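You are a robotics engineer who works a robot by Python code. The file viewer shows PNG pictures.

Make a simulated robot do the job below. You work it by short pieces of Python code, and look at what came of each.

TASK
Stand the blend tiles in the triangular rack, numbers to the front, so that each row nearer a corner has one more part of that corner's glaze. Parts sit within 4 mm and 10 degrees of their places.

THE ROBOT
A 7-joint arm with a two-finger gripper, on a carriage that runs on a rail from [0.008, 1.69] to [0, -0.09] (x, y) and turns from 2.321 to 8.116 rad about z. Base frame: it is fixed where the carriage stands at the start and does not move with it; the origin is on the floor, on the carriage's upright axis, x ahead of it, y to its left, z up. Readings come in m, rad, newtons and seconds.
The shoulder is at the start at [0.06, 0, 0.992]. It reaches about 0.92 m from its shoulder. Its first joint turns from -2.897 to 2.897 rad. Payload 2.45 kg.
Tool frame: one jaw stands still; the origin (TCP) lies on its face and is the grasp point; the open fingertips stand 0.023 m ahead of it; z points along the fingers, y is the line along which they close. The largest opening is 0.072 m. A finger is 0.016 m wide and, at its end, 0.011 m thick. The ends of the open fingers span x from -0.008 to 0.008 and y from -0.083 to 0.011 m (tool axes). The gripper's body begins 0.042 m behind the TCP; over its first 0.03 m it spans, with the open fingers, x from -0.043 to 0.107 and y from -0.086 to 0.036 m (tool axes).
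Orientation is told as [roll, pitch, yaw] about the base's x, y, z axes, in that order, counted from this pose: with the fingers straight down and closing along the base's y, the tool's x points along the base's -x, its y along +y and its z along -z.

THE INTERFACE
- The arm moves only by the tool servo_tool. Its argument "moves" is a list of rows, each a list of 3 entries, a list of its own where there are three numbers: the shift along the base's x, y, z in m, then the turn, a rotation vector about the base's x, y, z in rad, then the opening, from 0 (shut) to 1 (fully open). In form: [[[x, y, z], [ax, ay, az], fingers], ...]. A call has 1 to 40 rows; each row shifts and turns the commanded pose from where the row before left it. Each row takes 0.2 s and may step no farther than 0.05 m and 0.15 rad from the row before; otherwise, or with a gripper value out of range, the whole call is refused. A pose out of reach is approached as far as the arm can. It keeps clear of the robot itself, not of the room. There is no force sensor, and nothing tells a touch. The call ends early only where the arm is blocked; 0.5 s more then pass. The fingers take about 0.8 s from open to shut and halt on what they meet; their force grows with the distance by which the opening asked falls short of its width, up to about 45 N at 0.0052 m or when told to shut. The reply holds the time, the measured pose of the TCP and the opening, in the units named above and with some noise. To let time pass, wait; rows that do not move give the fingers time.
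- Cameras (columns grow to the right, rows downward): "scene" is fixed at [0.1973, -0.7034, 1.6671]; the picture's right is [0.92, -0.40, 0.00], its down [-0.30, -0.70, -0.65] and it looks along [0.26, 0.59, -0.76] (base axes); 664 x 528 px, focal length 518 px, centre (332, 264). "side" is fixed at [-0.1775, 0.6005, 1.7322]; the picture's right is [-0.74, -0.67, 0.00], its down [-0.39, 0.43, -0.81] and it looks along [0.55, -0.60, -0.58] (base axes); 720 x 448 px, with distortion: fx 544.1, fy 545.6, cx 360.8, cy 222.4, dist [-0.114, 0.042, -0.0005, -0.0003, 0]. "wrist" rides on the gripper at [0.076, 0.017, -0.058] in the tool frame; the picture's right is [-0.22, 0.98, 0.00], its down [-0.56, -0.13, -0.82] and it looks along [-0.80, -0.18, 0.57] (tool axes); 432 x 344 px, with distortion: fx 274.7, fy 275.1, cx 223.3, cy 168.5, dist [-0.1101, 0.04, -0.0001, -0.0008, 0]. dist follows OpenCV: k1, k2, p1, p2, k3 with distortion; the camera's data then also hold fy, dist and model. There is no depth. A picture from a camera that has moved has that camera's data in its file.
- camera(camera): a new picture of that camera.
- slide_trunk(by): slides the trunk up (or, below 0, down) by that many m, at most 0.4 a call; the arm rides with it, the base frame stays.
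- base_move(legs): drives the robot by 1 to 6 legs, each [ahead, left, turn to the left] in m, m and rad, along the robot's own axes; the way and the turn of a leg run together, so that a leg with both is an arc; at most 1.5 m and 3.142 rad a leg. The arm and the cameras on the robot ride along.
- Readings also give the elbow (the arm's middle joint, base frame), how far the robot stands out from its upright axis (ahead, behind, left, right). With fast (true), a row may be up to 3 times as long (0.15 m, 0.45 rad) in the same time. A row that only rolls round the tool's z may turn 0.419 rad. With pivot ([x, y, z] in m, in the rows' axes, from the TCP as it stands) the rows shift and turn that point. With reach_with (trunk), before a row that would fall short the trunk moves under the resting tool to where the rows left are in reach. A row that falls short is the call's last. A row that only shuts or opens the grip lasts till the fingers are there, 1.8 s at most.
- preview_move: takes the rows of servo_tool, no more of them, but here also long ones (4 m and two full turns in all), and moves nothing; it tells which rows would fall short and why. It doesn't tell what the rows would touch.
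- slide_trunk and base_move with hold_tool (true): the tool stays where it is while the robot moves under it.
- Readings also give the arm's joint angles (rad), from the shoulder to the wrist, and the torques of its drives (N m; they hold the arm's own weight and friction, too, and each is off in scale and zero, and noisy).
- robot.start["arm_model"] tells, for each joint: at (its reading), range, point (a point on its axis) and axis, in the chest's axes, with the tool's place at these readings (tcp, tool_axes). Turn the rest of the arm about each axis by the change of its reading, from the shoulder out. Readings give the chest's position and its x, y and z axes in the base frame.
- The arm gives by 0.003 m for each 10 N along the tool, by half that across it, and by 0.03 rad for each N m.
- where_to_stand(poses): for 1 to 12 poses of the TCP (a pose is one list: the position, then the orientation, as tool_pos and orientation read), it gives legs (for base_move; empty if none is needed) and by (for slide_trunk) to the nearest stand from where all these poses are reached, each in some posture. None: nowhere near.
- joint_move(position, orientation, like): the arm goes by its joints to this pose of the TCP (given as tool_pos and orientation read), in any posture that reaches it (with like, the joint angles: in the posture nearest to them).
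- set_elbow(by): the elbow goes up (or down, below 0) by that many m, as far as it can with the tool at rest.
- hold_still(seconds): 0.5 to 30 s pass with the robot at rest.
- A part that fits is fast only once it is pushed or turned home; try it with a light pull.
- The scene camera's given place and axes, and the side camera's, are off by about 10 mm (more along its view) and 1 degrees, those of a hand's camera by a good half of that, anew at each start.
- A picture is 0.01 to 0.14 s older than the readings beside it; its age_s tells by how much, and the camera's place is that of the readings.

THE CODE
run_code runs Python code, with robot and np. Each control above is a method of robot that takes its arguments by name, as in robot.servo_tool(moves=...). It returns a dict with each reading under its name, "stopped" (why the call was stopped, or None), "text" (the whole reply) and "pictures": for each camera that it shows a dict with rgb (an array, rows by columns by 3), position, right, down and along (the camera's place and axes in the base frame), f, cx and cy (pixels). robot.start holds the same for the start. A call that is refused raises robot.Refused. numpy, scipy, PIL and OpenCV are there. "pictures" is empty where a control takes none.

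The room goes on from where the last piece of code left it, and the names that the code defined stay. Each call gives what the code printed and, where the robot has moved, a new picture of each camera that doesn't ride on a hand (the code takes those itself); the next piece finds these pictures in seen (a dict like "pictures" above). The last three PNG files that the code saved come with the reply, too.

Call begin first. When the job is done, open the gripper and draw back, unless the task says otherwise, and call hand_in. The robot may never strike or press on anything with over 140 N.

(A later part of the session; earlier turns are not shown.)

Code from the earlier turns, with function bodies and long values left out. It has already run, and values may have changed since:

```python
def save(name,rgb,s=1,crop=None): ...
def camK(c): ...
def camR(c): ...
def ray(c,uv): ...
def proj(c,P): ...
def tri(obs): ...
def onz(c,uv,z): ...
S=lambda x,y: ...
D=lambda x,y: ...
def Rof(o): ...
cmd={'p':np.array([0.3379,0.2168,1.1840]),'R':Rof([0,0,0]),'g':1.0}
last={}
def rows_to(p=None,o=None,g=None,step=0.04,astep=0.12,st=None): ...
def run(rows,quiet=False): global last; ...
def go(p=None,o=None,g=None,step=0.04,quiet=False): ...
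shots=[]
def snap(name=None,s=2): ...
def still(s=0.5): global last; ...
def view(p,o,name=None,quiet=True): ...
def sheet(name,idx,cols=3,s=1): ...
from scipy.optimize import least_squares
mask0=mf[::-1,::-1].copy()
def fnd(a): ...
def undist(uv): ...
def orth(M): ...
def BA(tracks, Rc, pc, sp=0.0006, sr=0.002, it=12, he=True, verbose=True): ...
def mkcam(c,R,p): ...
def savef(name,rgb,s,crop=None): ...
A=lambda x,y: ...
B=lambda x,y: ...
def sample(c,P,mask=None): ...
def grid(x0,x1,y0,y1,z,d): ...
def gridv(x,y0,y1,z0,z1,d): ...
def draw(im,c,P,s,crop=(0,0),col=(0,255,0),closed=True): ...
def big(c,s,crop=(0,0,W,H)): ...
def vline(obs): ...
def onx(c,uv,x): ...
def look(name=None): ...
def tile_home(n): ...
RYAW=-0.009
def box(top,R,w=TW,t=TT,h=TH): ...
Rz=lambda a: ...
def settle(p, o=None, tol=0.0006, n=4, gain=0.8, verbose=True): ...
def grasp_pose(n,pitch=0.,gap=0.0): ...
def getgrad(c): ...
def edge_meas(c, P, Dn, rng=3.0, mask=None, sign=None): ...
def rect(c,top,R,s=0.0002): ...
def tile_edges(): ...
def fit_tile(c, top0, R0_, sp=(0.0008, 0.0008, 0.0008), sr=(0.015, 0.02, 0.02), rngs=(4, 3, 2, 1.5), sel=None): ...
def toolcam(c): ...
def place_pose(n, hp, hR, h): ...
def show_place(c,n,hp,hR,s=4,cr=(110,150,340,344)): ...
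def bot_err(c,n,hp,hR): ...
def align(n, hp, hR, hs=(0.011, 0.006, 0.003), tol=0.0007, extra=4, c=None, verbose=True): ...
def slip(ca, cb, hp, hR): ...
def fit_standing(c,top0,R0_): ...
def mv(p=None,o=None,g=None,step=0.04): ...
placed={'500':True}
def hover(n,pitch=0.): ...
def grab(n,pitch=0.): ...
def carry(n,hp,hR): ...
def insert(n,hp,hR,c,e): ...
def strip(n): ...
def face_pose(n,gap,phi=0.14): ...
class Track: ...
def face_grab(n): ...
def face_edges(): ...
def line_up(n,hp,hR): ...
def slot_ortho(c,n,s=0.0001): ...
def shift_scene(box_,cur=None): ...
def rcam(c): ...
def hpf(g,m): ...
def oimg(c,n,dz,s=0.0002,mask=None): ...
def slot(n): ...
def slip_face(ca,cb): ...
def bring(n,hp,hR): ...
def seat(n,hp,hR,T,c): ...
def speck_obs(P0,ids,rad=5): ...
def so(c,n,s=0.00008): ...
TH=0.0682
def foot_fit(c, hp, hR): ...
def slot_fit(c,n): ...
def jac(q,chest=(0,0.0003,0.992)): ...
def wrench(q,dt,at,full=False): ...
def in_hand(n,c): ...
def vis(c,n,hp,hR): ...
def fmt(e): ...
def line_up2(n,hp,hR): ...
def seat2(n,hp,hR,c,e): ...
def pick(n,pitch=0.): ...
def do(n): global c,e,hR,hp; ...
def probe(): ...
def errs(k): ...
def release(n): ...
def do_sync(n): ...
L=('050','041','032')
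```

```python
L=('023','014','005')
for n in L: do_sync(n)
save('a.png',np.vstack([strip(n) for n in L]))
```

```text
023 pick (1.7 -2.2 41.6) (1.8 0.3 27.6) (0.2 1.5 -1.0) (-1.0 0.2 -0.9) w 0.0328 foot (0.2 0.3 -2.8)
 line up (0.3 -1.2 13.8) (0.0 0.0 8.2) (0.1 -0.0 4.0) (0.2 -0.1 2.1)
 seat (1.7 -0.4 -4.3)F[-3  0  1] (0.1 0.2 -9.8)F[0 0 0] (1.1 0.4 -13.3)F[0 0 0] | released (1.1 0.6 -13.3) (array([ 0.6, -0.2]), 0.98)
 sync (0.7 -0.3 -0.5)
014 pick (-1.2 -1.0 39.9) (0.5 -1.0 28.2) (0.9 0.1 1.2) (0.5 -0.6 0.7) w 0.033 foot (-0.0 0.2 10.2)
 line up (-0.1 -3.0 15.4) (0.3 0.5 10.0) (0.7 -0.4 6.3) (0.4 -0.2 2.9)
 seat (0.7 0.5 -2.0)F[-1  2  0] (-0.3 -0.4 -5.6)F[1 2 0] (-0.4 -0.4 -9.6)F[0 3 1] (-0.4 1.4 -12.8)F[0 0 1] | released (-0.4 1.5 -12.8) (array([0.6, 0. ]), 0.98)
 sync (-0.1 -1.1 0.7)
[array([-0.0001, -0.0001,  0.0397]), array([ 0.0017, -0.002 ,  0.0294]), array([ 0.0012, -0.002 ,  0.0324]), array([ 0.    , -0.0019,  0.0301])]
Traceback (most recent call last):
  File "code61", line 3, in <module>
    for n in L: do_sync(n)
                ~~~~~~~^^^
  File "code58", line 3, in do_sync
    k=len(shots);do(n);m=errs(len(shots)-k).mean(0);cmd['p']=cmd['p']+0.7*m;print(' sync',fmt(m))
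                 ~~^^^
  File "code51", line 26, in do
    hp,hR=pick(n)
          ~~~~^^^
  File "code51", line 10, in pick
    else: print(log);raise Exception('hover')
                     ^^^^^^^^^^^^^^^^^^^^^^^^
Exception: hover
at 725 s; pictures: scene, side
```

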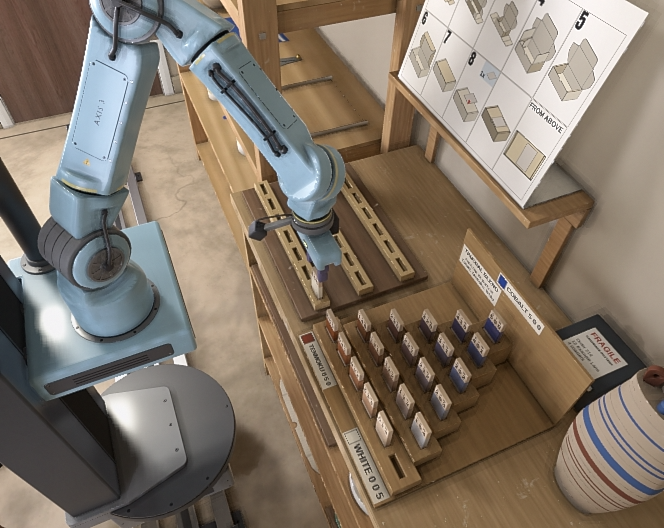

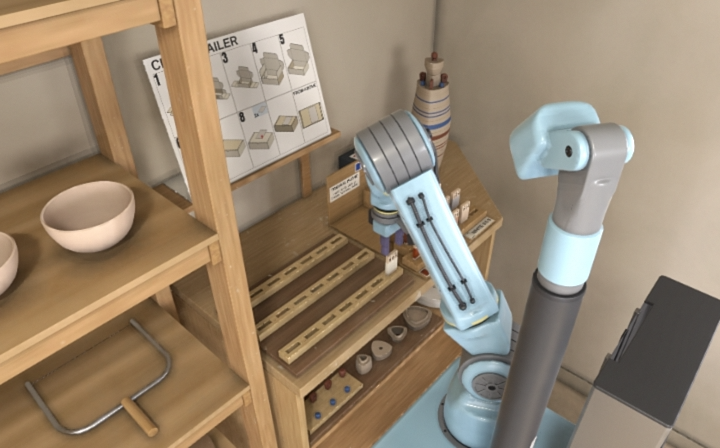

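```python
m=errs(3).mean(0);print(m);cmd['p']=cmd['p']+0.6*m
do_sync('005')
save('a.png',np.vstack([strip(n) for n in L]))
```

```text
[ 0.0014 -0.0025  0.0018]
005 pick (1.4 1.7 40.0) (0.6 -0.1 26.7) (-1.0 0.2 -0.5) (0.3 -1.2 0.4) (0.3 -1.2 0.4) (-0.1 0.9 -1.1) w 0.0327 foot (-0.2 -0.5 3.7)
 line up (0.8 0.5 12.5) (0.7 0.5 7.3) (0.7 0.5 4.4) (-0.4 -0.2 1.7)
 seat (-0.3 0.7 -6.4)F[0 0 0] (0.2 -0.8 -9.6)F[3 1 1] (-0.4 -0.2 -13.4)F[1 0 4] | released (-1.3 -0.6 -14.2) (array([ 1., -1.]), 0.97)
 sync (0.3 0.9 -1.3)
at 754 s; pictures: scene, side, a.png
```

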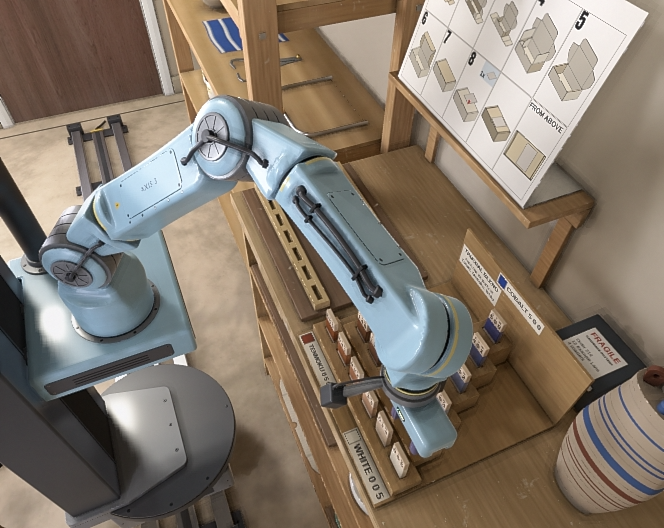

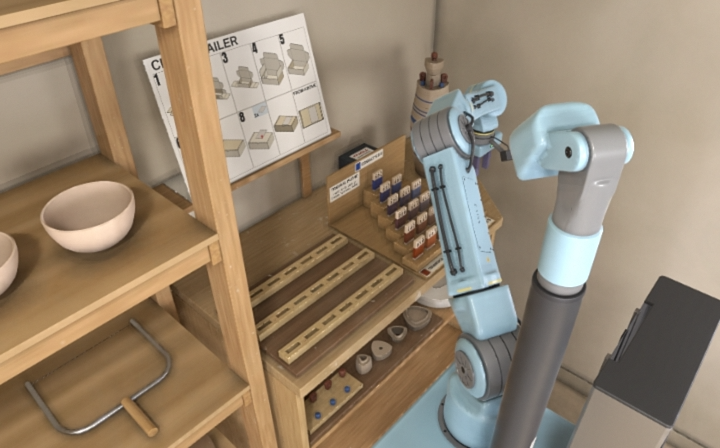

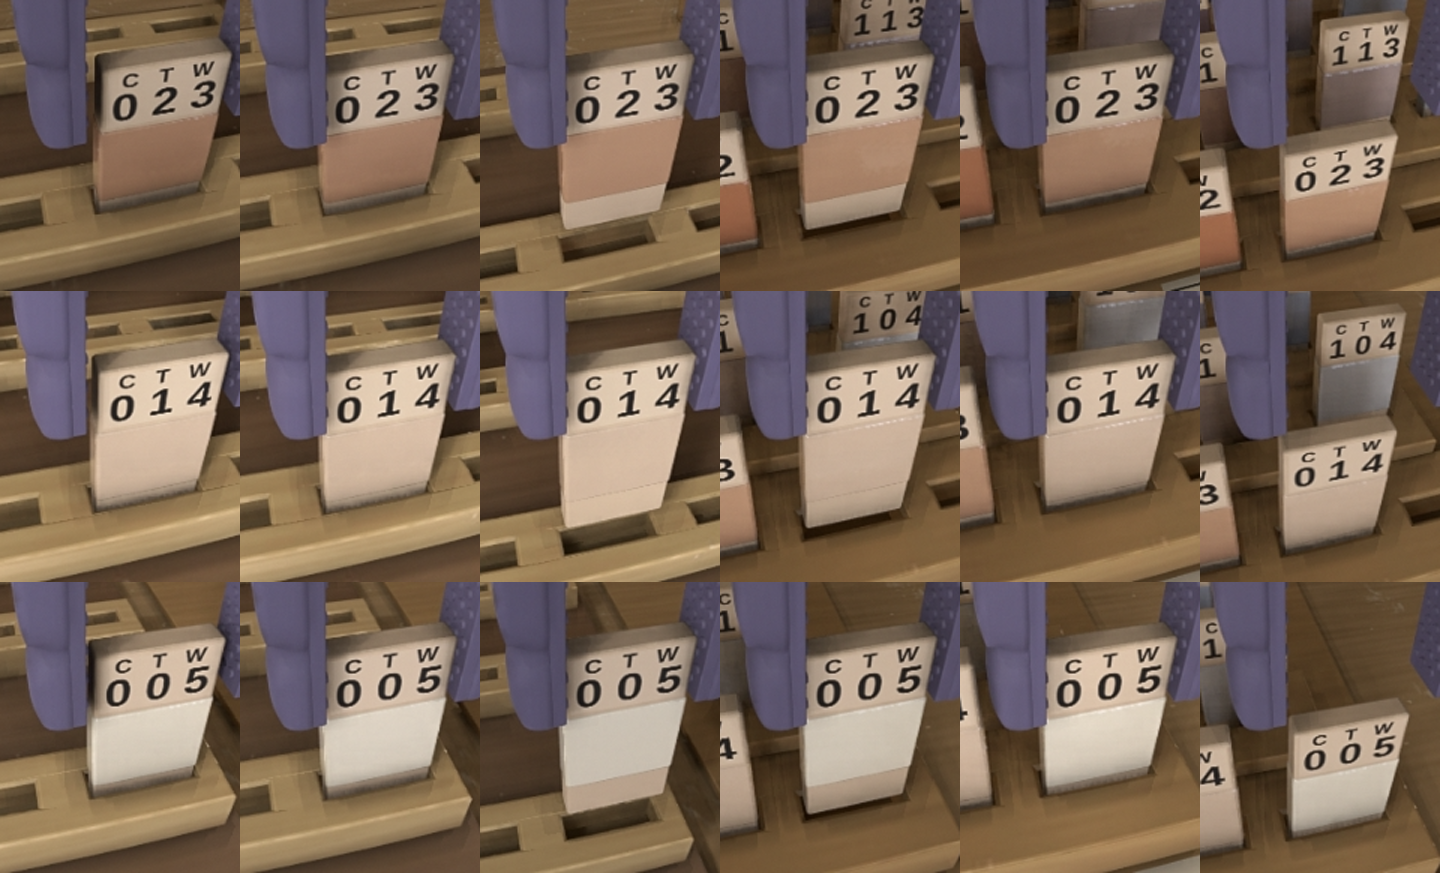

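```python
DEPTH=0.0135
chk=[]
mv([0.40,-0.45,1.07],[0,0,0],1.0)
for p,o in[([0.35,-0.42,1.04],[0,0,0]),([0.35,-0.34,1.05],[0,0.1,0]),([0.35,-0.27,1.05],[0,0.1,0]),([0.44,-0.32,1.07],[0,0.35,0]),([0.46,-0.42,1.07],[0,0.35,0.2]),([0.53,-0.33,1.06],[0,0.3,0]),([0.52,-0.30,1.05],[0,0,0])]:
    mv(p,o);chk.append(look())
def ov(c,s=3):
    im=big(c,s)
    for n in placed:
        t=slot(n)+[0,0,TH-DEPTH];Q=(t-c['position'])@camR(c).T
        if Q[2]>0.04 and np.abs(Q[:2]/Q[2]).max()<0.9: draw(im,c,box(t,Rz(RYAW),t=0.008)[1],s)
    return im
save('a.png',ov(chk[1]));save('b.png',ov(chk[3]));save('c.png',ov(chk[0]))
```

```text
at 766 s; pictures: scene, side, a.png, b.png, c.png
```

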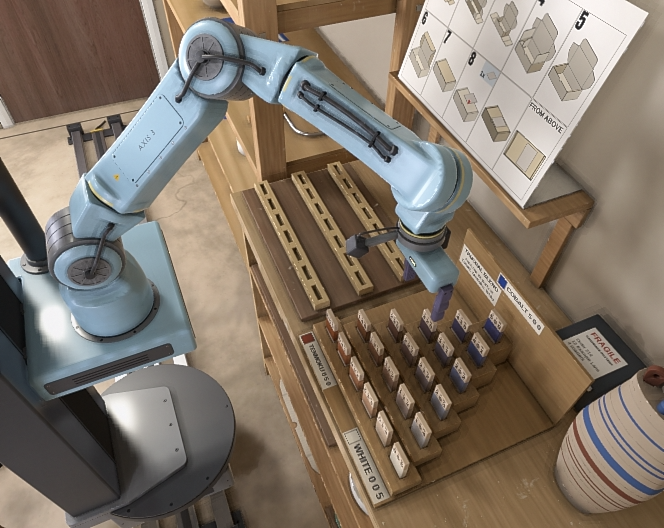

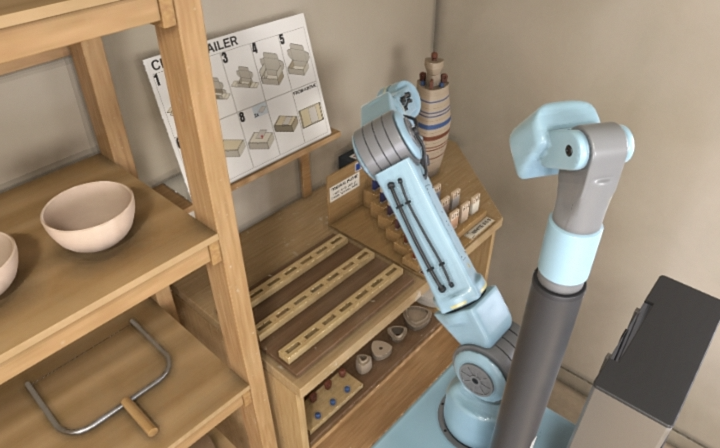

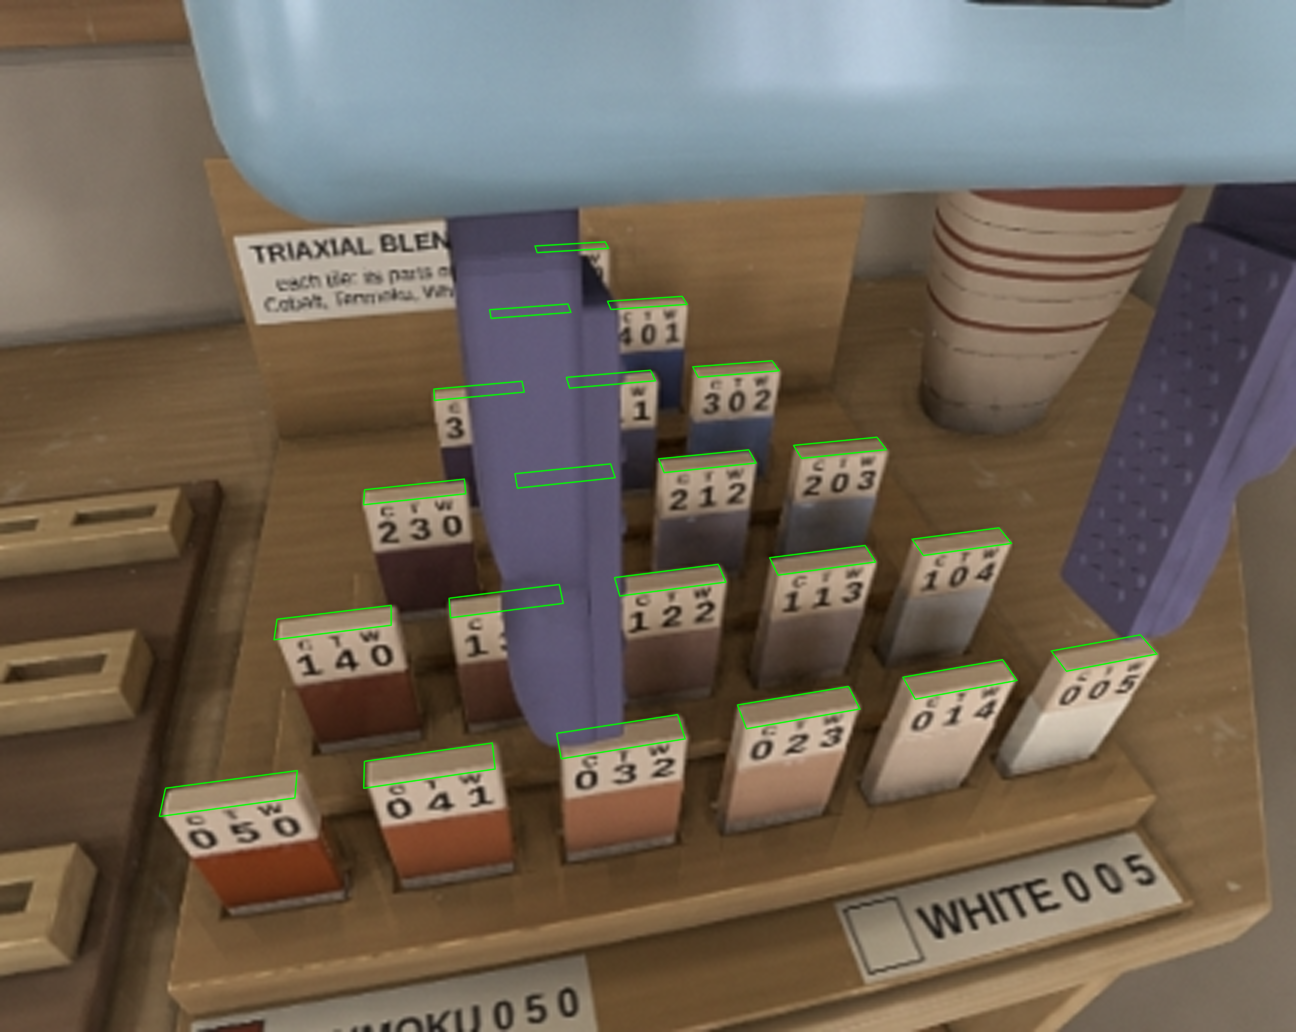

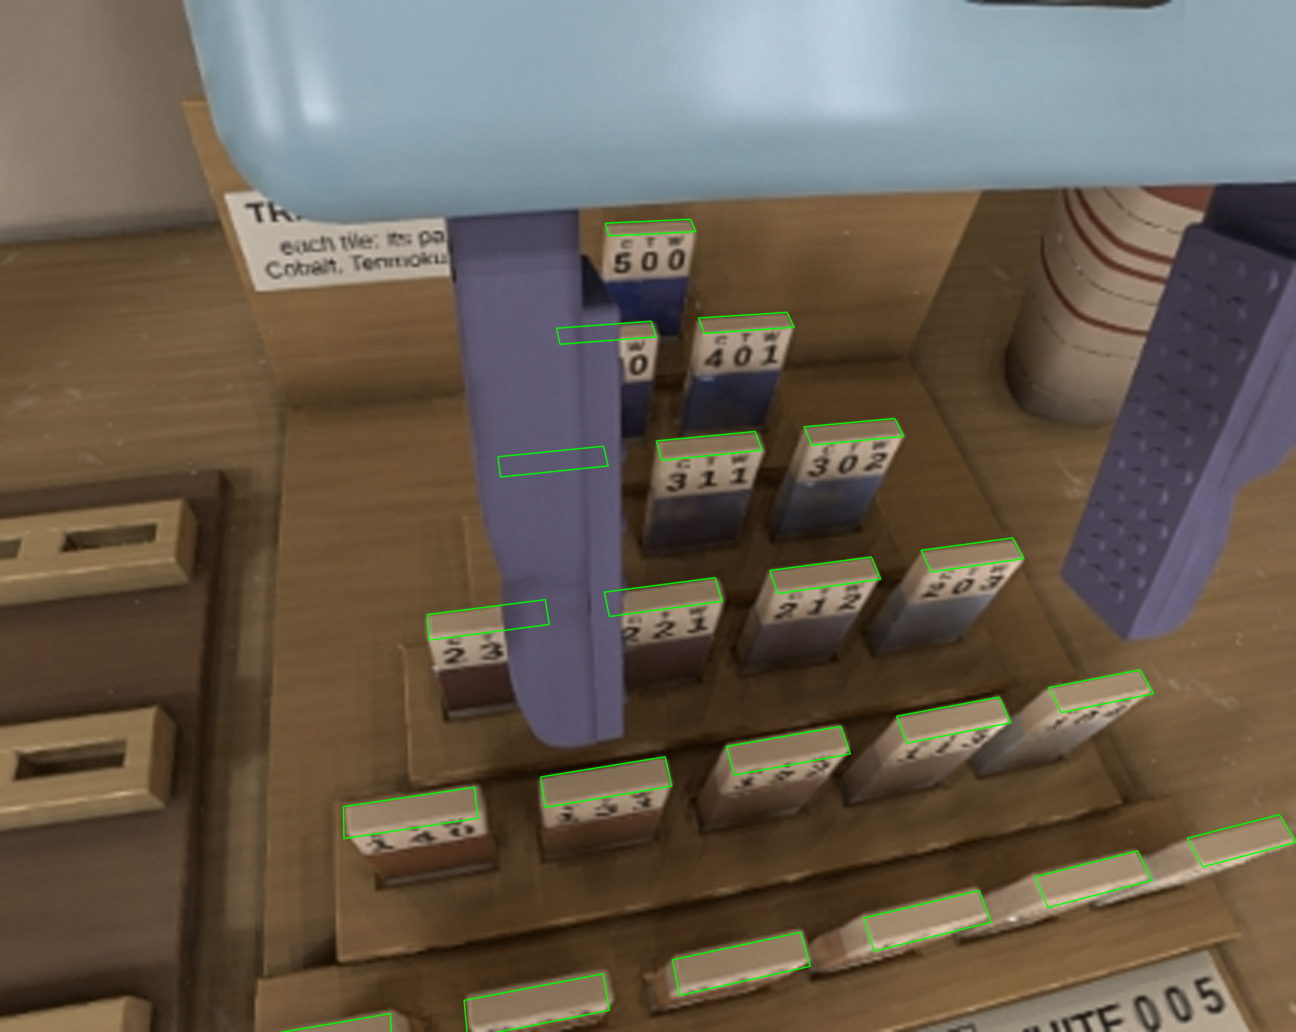

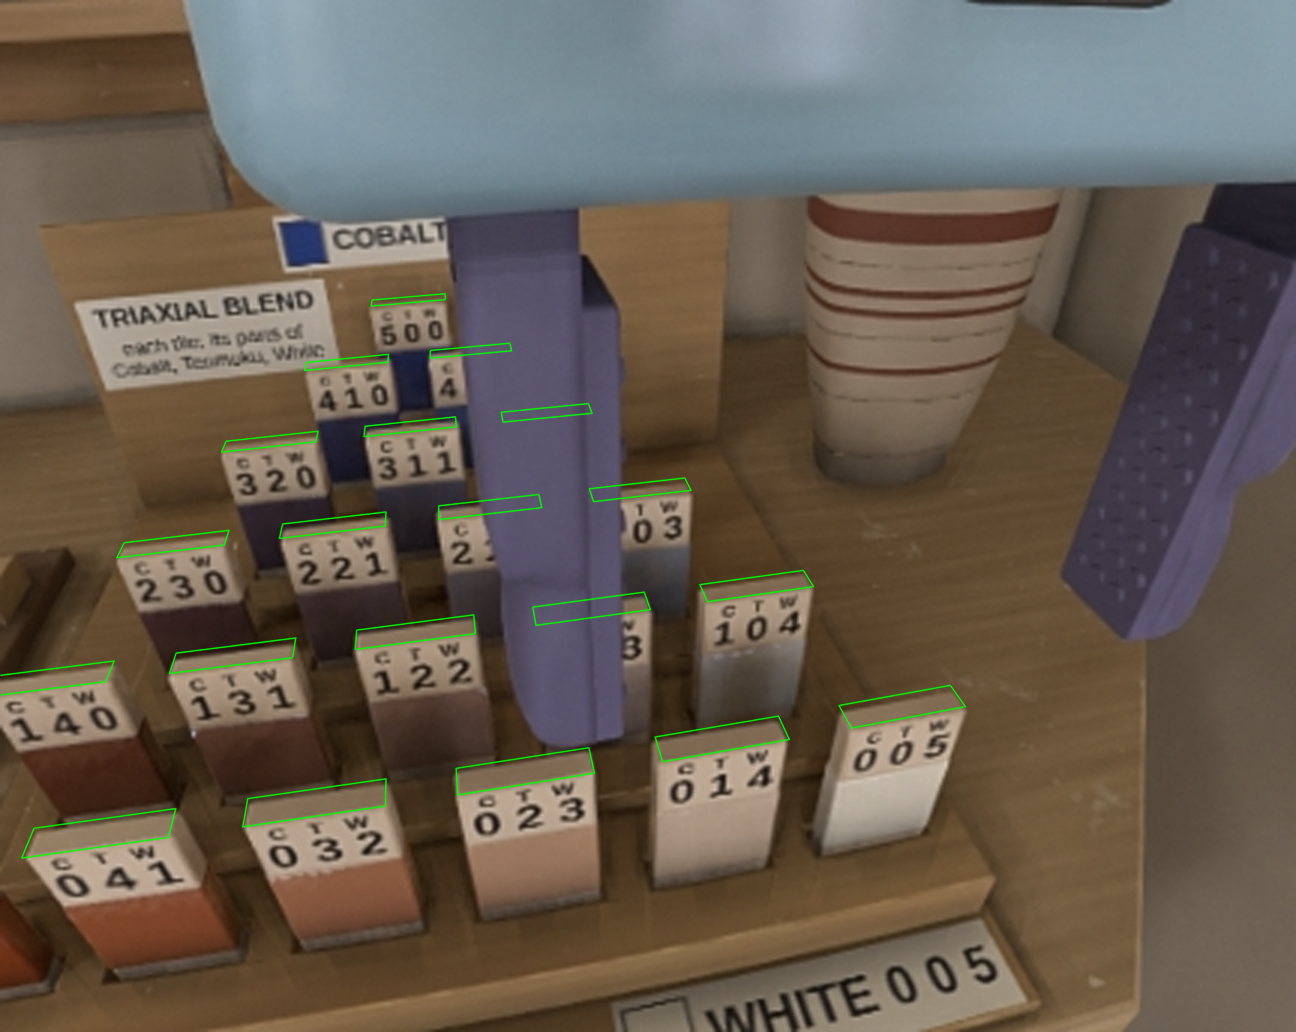

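```python
for n in sorted(placed,reverse=True):
    t=slot(n)+[0,0,TH-DEPTH];P=[];Dn=[]
    for y in np.linspace(-.012,.012,7):
        P+= [(0.0037,y,-0.0003),(-.004,y,-0.0213)];Dn+=[(0,1,0)]*2
    for z in np.linspace(-.004,-.017,5): P+=[(0,.0167,z),(0,-.0167,z)];Dn+=[(0,0,1)]*2
    P=np.array(P,float);Dn=np.array(Dn,float);ob=[]
    for c in chk:
        Q=(t-c['position'])@camR(c).T
        if Q[2]<0.05 or np.abs(Q[:2]/Q[2]).max()>0.8: continue
        Pc=P.copy();side_=np.abs(P[:,1])>0.016;Pc[side_,0]=np.where(np.sign(c['position'][1]-t[1]-P[side_,1])*np.sign(P[side_,1])>0,0.0037,-0.0037)
        Pw=Pc@Rz(RYAW).T+t;uv,nn,st=edge_meas(c,Pw,Dn,3.5,mask0);ok=st>6;ob.append((c,Pw[ok],uv[ok],nn[ok]))
    f=lambda x:np.concatenate([((proj(c,Pw+x)-uv)*nn).sum(1)/0.4 for c,Pw,uv,nn in ob if len(Pw)])
    s=least_squares(f,np.zeros(3),loss='cauchy',x_scale=1e-3);print(n,fmt(s.x),len(s.fun),end=' | ')
mv([0.45,-0.25,1.12],[0,0,0],1.0)
mv([0.34,0.0,1.18])
still(2)
cur=robot.camera(camera='scene')['pictures']['scene']['rgb'];print()
for nm,b in[('rack white',(343,428,385,500)),('rack corner',(530,380,596,428)),('tray corner',(292,310,345,322)),('vase',(580,400,650,500)),('poster',(490,100,560,190)),('box',(575,325,630,375))]:
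    print(nm,shift_scene(b,cur))
save('a.png',cur,3,(280,220,620,528));print(last['text'])
```

```text
500 (1.2 0.0 -1.7) 88 | 410 (0.2 -0.2 -0.8) 106 | 401 (0.4 0.2 -0.6) 114 | 320 (0.4 0.4 -0.8) 104 | 311 (0.4 -0.4 -0.4) 131 | 302 (0.3 -0.1 -0.2) 130 | 230 (0.5 0.4 -0.7) 91 | 221 (0.0 -0.3 -0.7) 119 | 212 (0.4 0.4 0.0) 128 | 203 (-0.4 0.1 0.1) 130 | 140 (1.1 -0.8 -1.4) 77 | 131 (0.3 0.5 -0.8) 99 | 122 (1.0 -0.0 -0.7) 105 | 113 (0.4 -0.4 -0.4) 93 | 104 (0.9 -0.5 -1.2) 89 | 050 (1.5 0.4 -2.2) 42 | 041 (0.8 -0.1 -0.3) 73 | 032 (0.6 -0.1 -0.7) 85 | 023 (1.1 -0.2 -0.7) 86 | 014 (0.9 -0.2 -1.0) 78 | 005 (-0.4 -0.7 -1.3) 65 | 
rack white (array([-0.08,  0.05], dtype=float32), 0.75)
rack corner (array([ 0.09, -0.09], dtype=float32), 0.99)
Traceback (most recent call last):
  File "code64", line 20, in <module>
    print(nm,shift_scene(b,cur))
             ~~~~~~~~~~~^^^^^^^
  File "code37", line 7, in shift_scene
    M=np.eye(2,3,dtype=np.float32);cc,M=cv2.findTransformECC(a,b,M,cv2.MOTION_TRANSLATION,(3,100,1e-6),None,1)
                                        ~~~~~~~~~~~~~~~~~~~~^^^^^^^^^^^^^^^^^^^^^^^^^^^^^^^^^^^^^^^^^^^^^^^^^^
cv2.error: OpenCV(4.12.0) /io/opencv/modules/video/src/ecc.cpp:574: error: (-7:Iterations do not converge) NaN encountered. in function 'findTransformECC'
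at 770 s; pictures: scene, side
```

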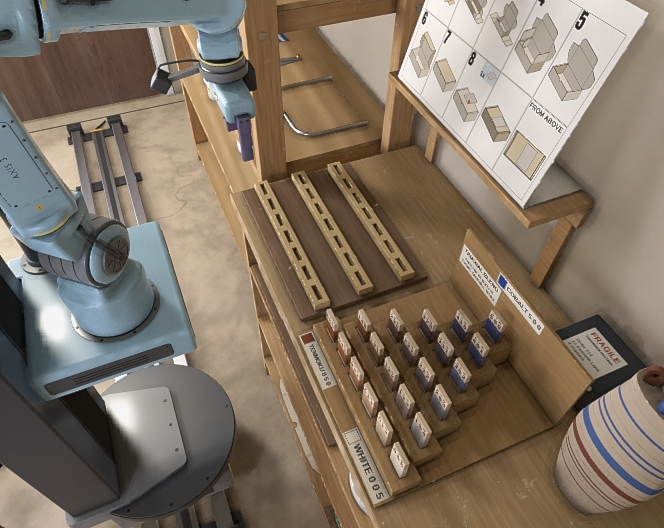

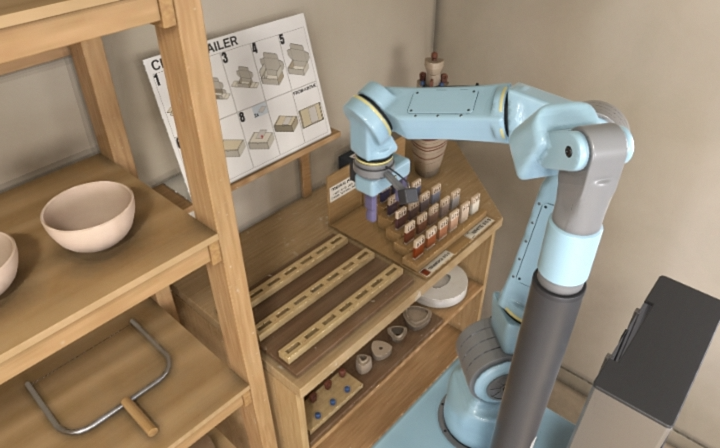

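```python
for nm,b in[('tray right',(385,272,430,292)),('tray left',(236,190,256,240)),('vase',(580,400,650,500)),('poster',(490,100,560,190)),('box',(575,325,630,375)),('shelf tools',(285,70,370,140))]:
    try: print(nm,shift_scene(b,cur))
    except Exception as ex: print(nm,'no match')
save('a.png',cur,3,(280,220,620,528));print(last['text'])
```

```text
tray right (array([-0.06, -0.18], dtype=float32), 0.91)
tray left (array([ 0.02, -0.01], dtype=float32), 0.99)
vase (array([0.01, 0.01], dtype=float32), 1.0)
poster (array([-0.,  0.], dtype=float32), 1.0)
box (array([-0.01,  0.01], dtype=float32), 1.0)
shelf tools (array([-0.02, -0.02], dtype=float32), 1.0)
t: 770.4
tool_pos: [0.3398, -0.0034, 1.1794]
orientation: [-0.003, -0.004, 0.004]
gripper_width: 0.0717
joint angles: [-0.852, -0.278, -0.654, 2.005, -0.663, 1.625, -0.236]
joint torques: [0.66, -0.1, 2.37, -8.44, -0.12, -0.1, 0.11]
elbow: [0.0236, -0.0758, 1.3883]
trunk travel left (down, up): [-0.475, 0.115]
robot x, y, heading: [0.0026, -0.0024, -0.0]
stands out: [0.392, 0.228, 1.901, 0.3]
chest position: [0.0001, -0.0007, 0.9909]
chest axes: [[1.0, 0.0, 0.0], [0.0, 1.0, 0.0], [0.0, 0.0, 1.0]]
at 770 s; pictures: a.png
```

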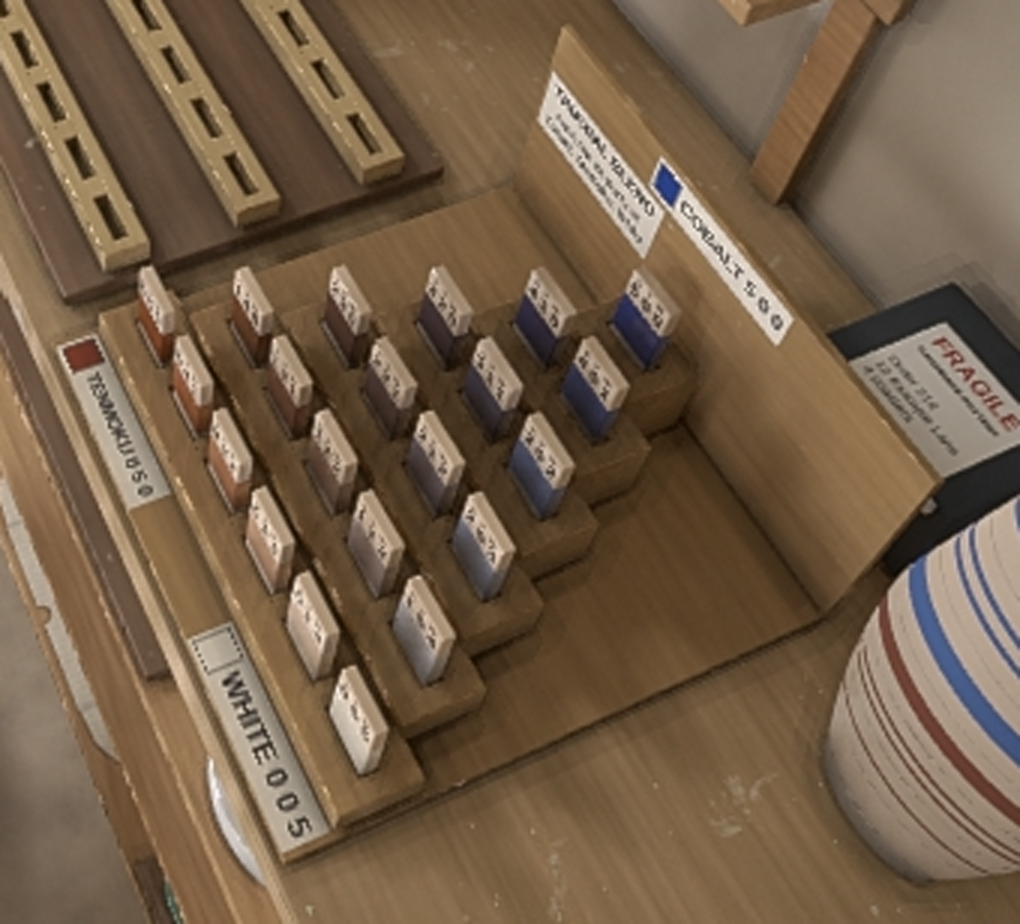

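Request:
hand_in()

```text
Handed in.
```

```
            Cobalt
              500
            410 401
          320 311 302
        230 221 212 203
      140 131 122 113 104
    050 041 032 023 014 005
Tenmoku                   White
```

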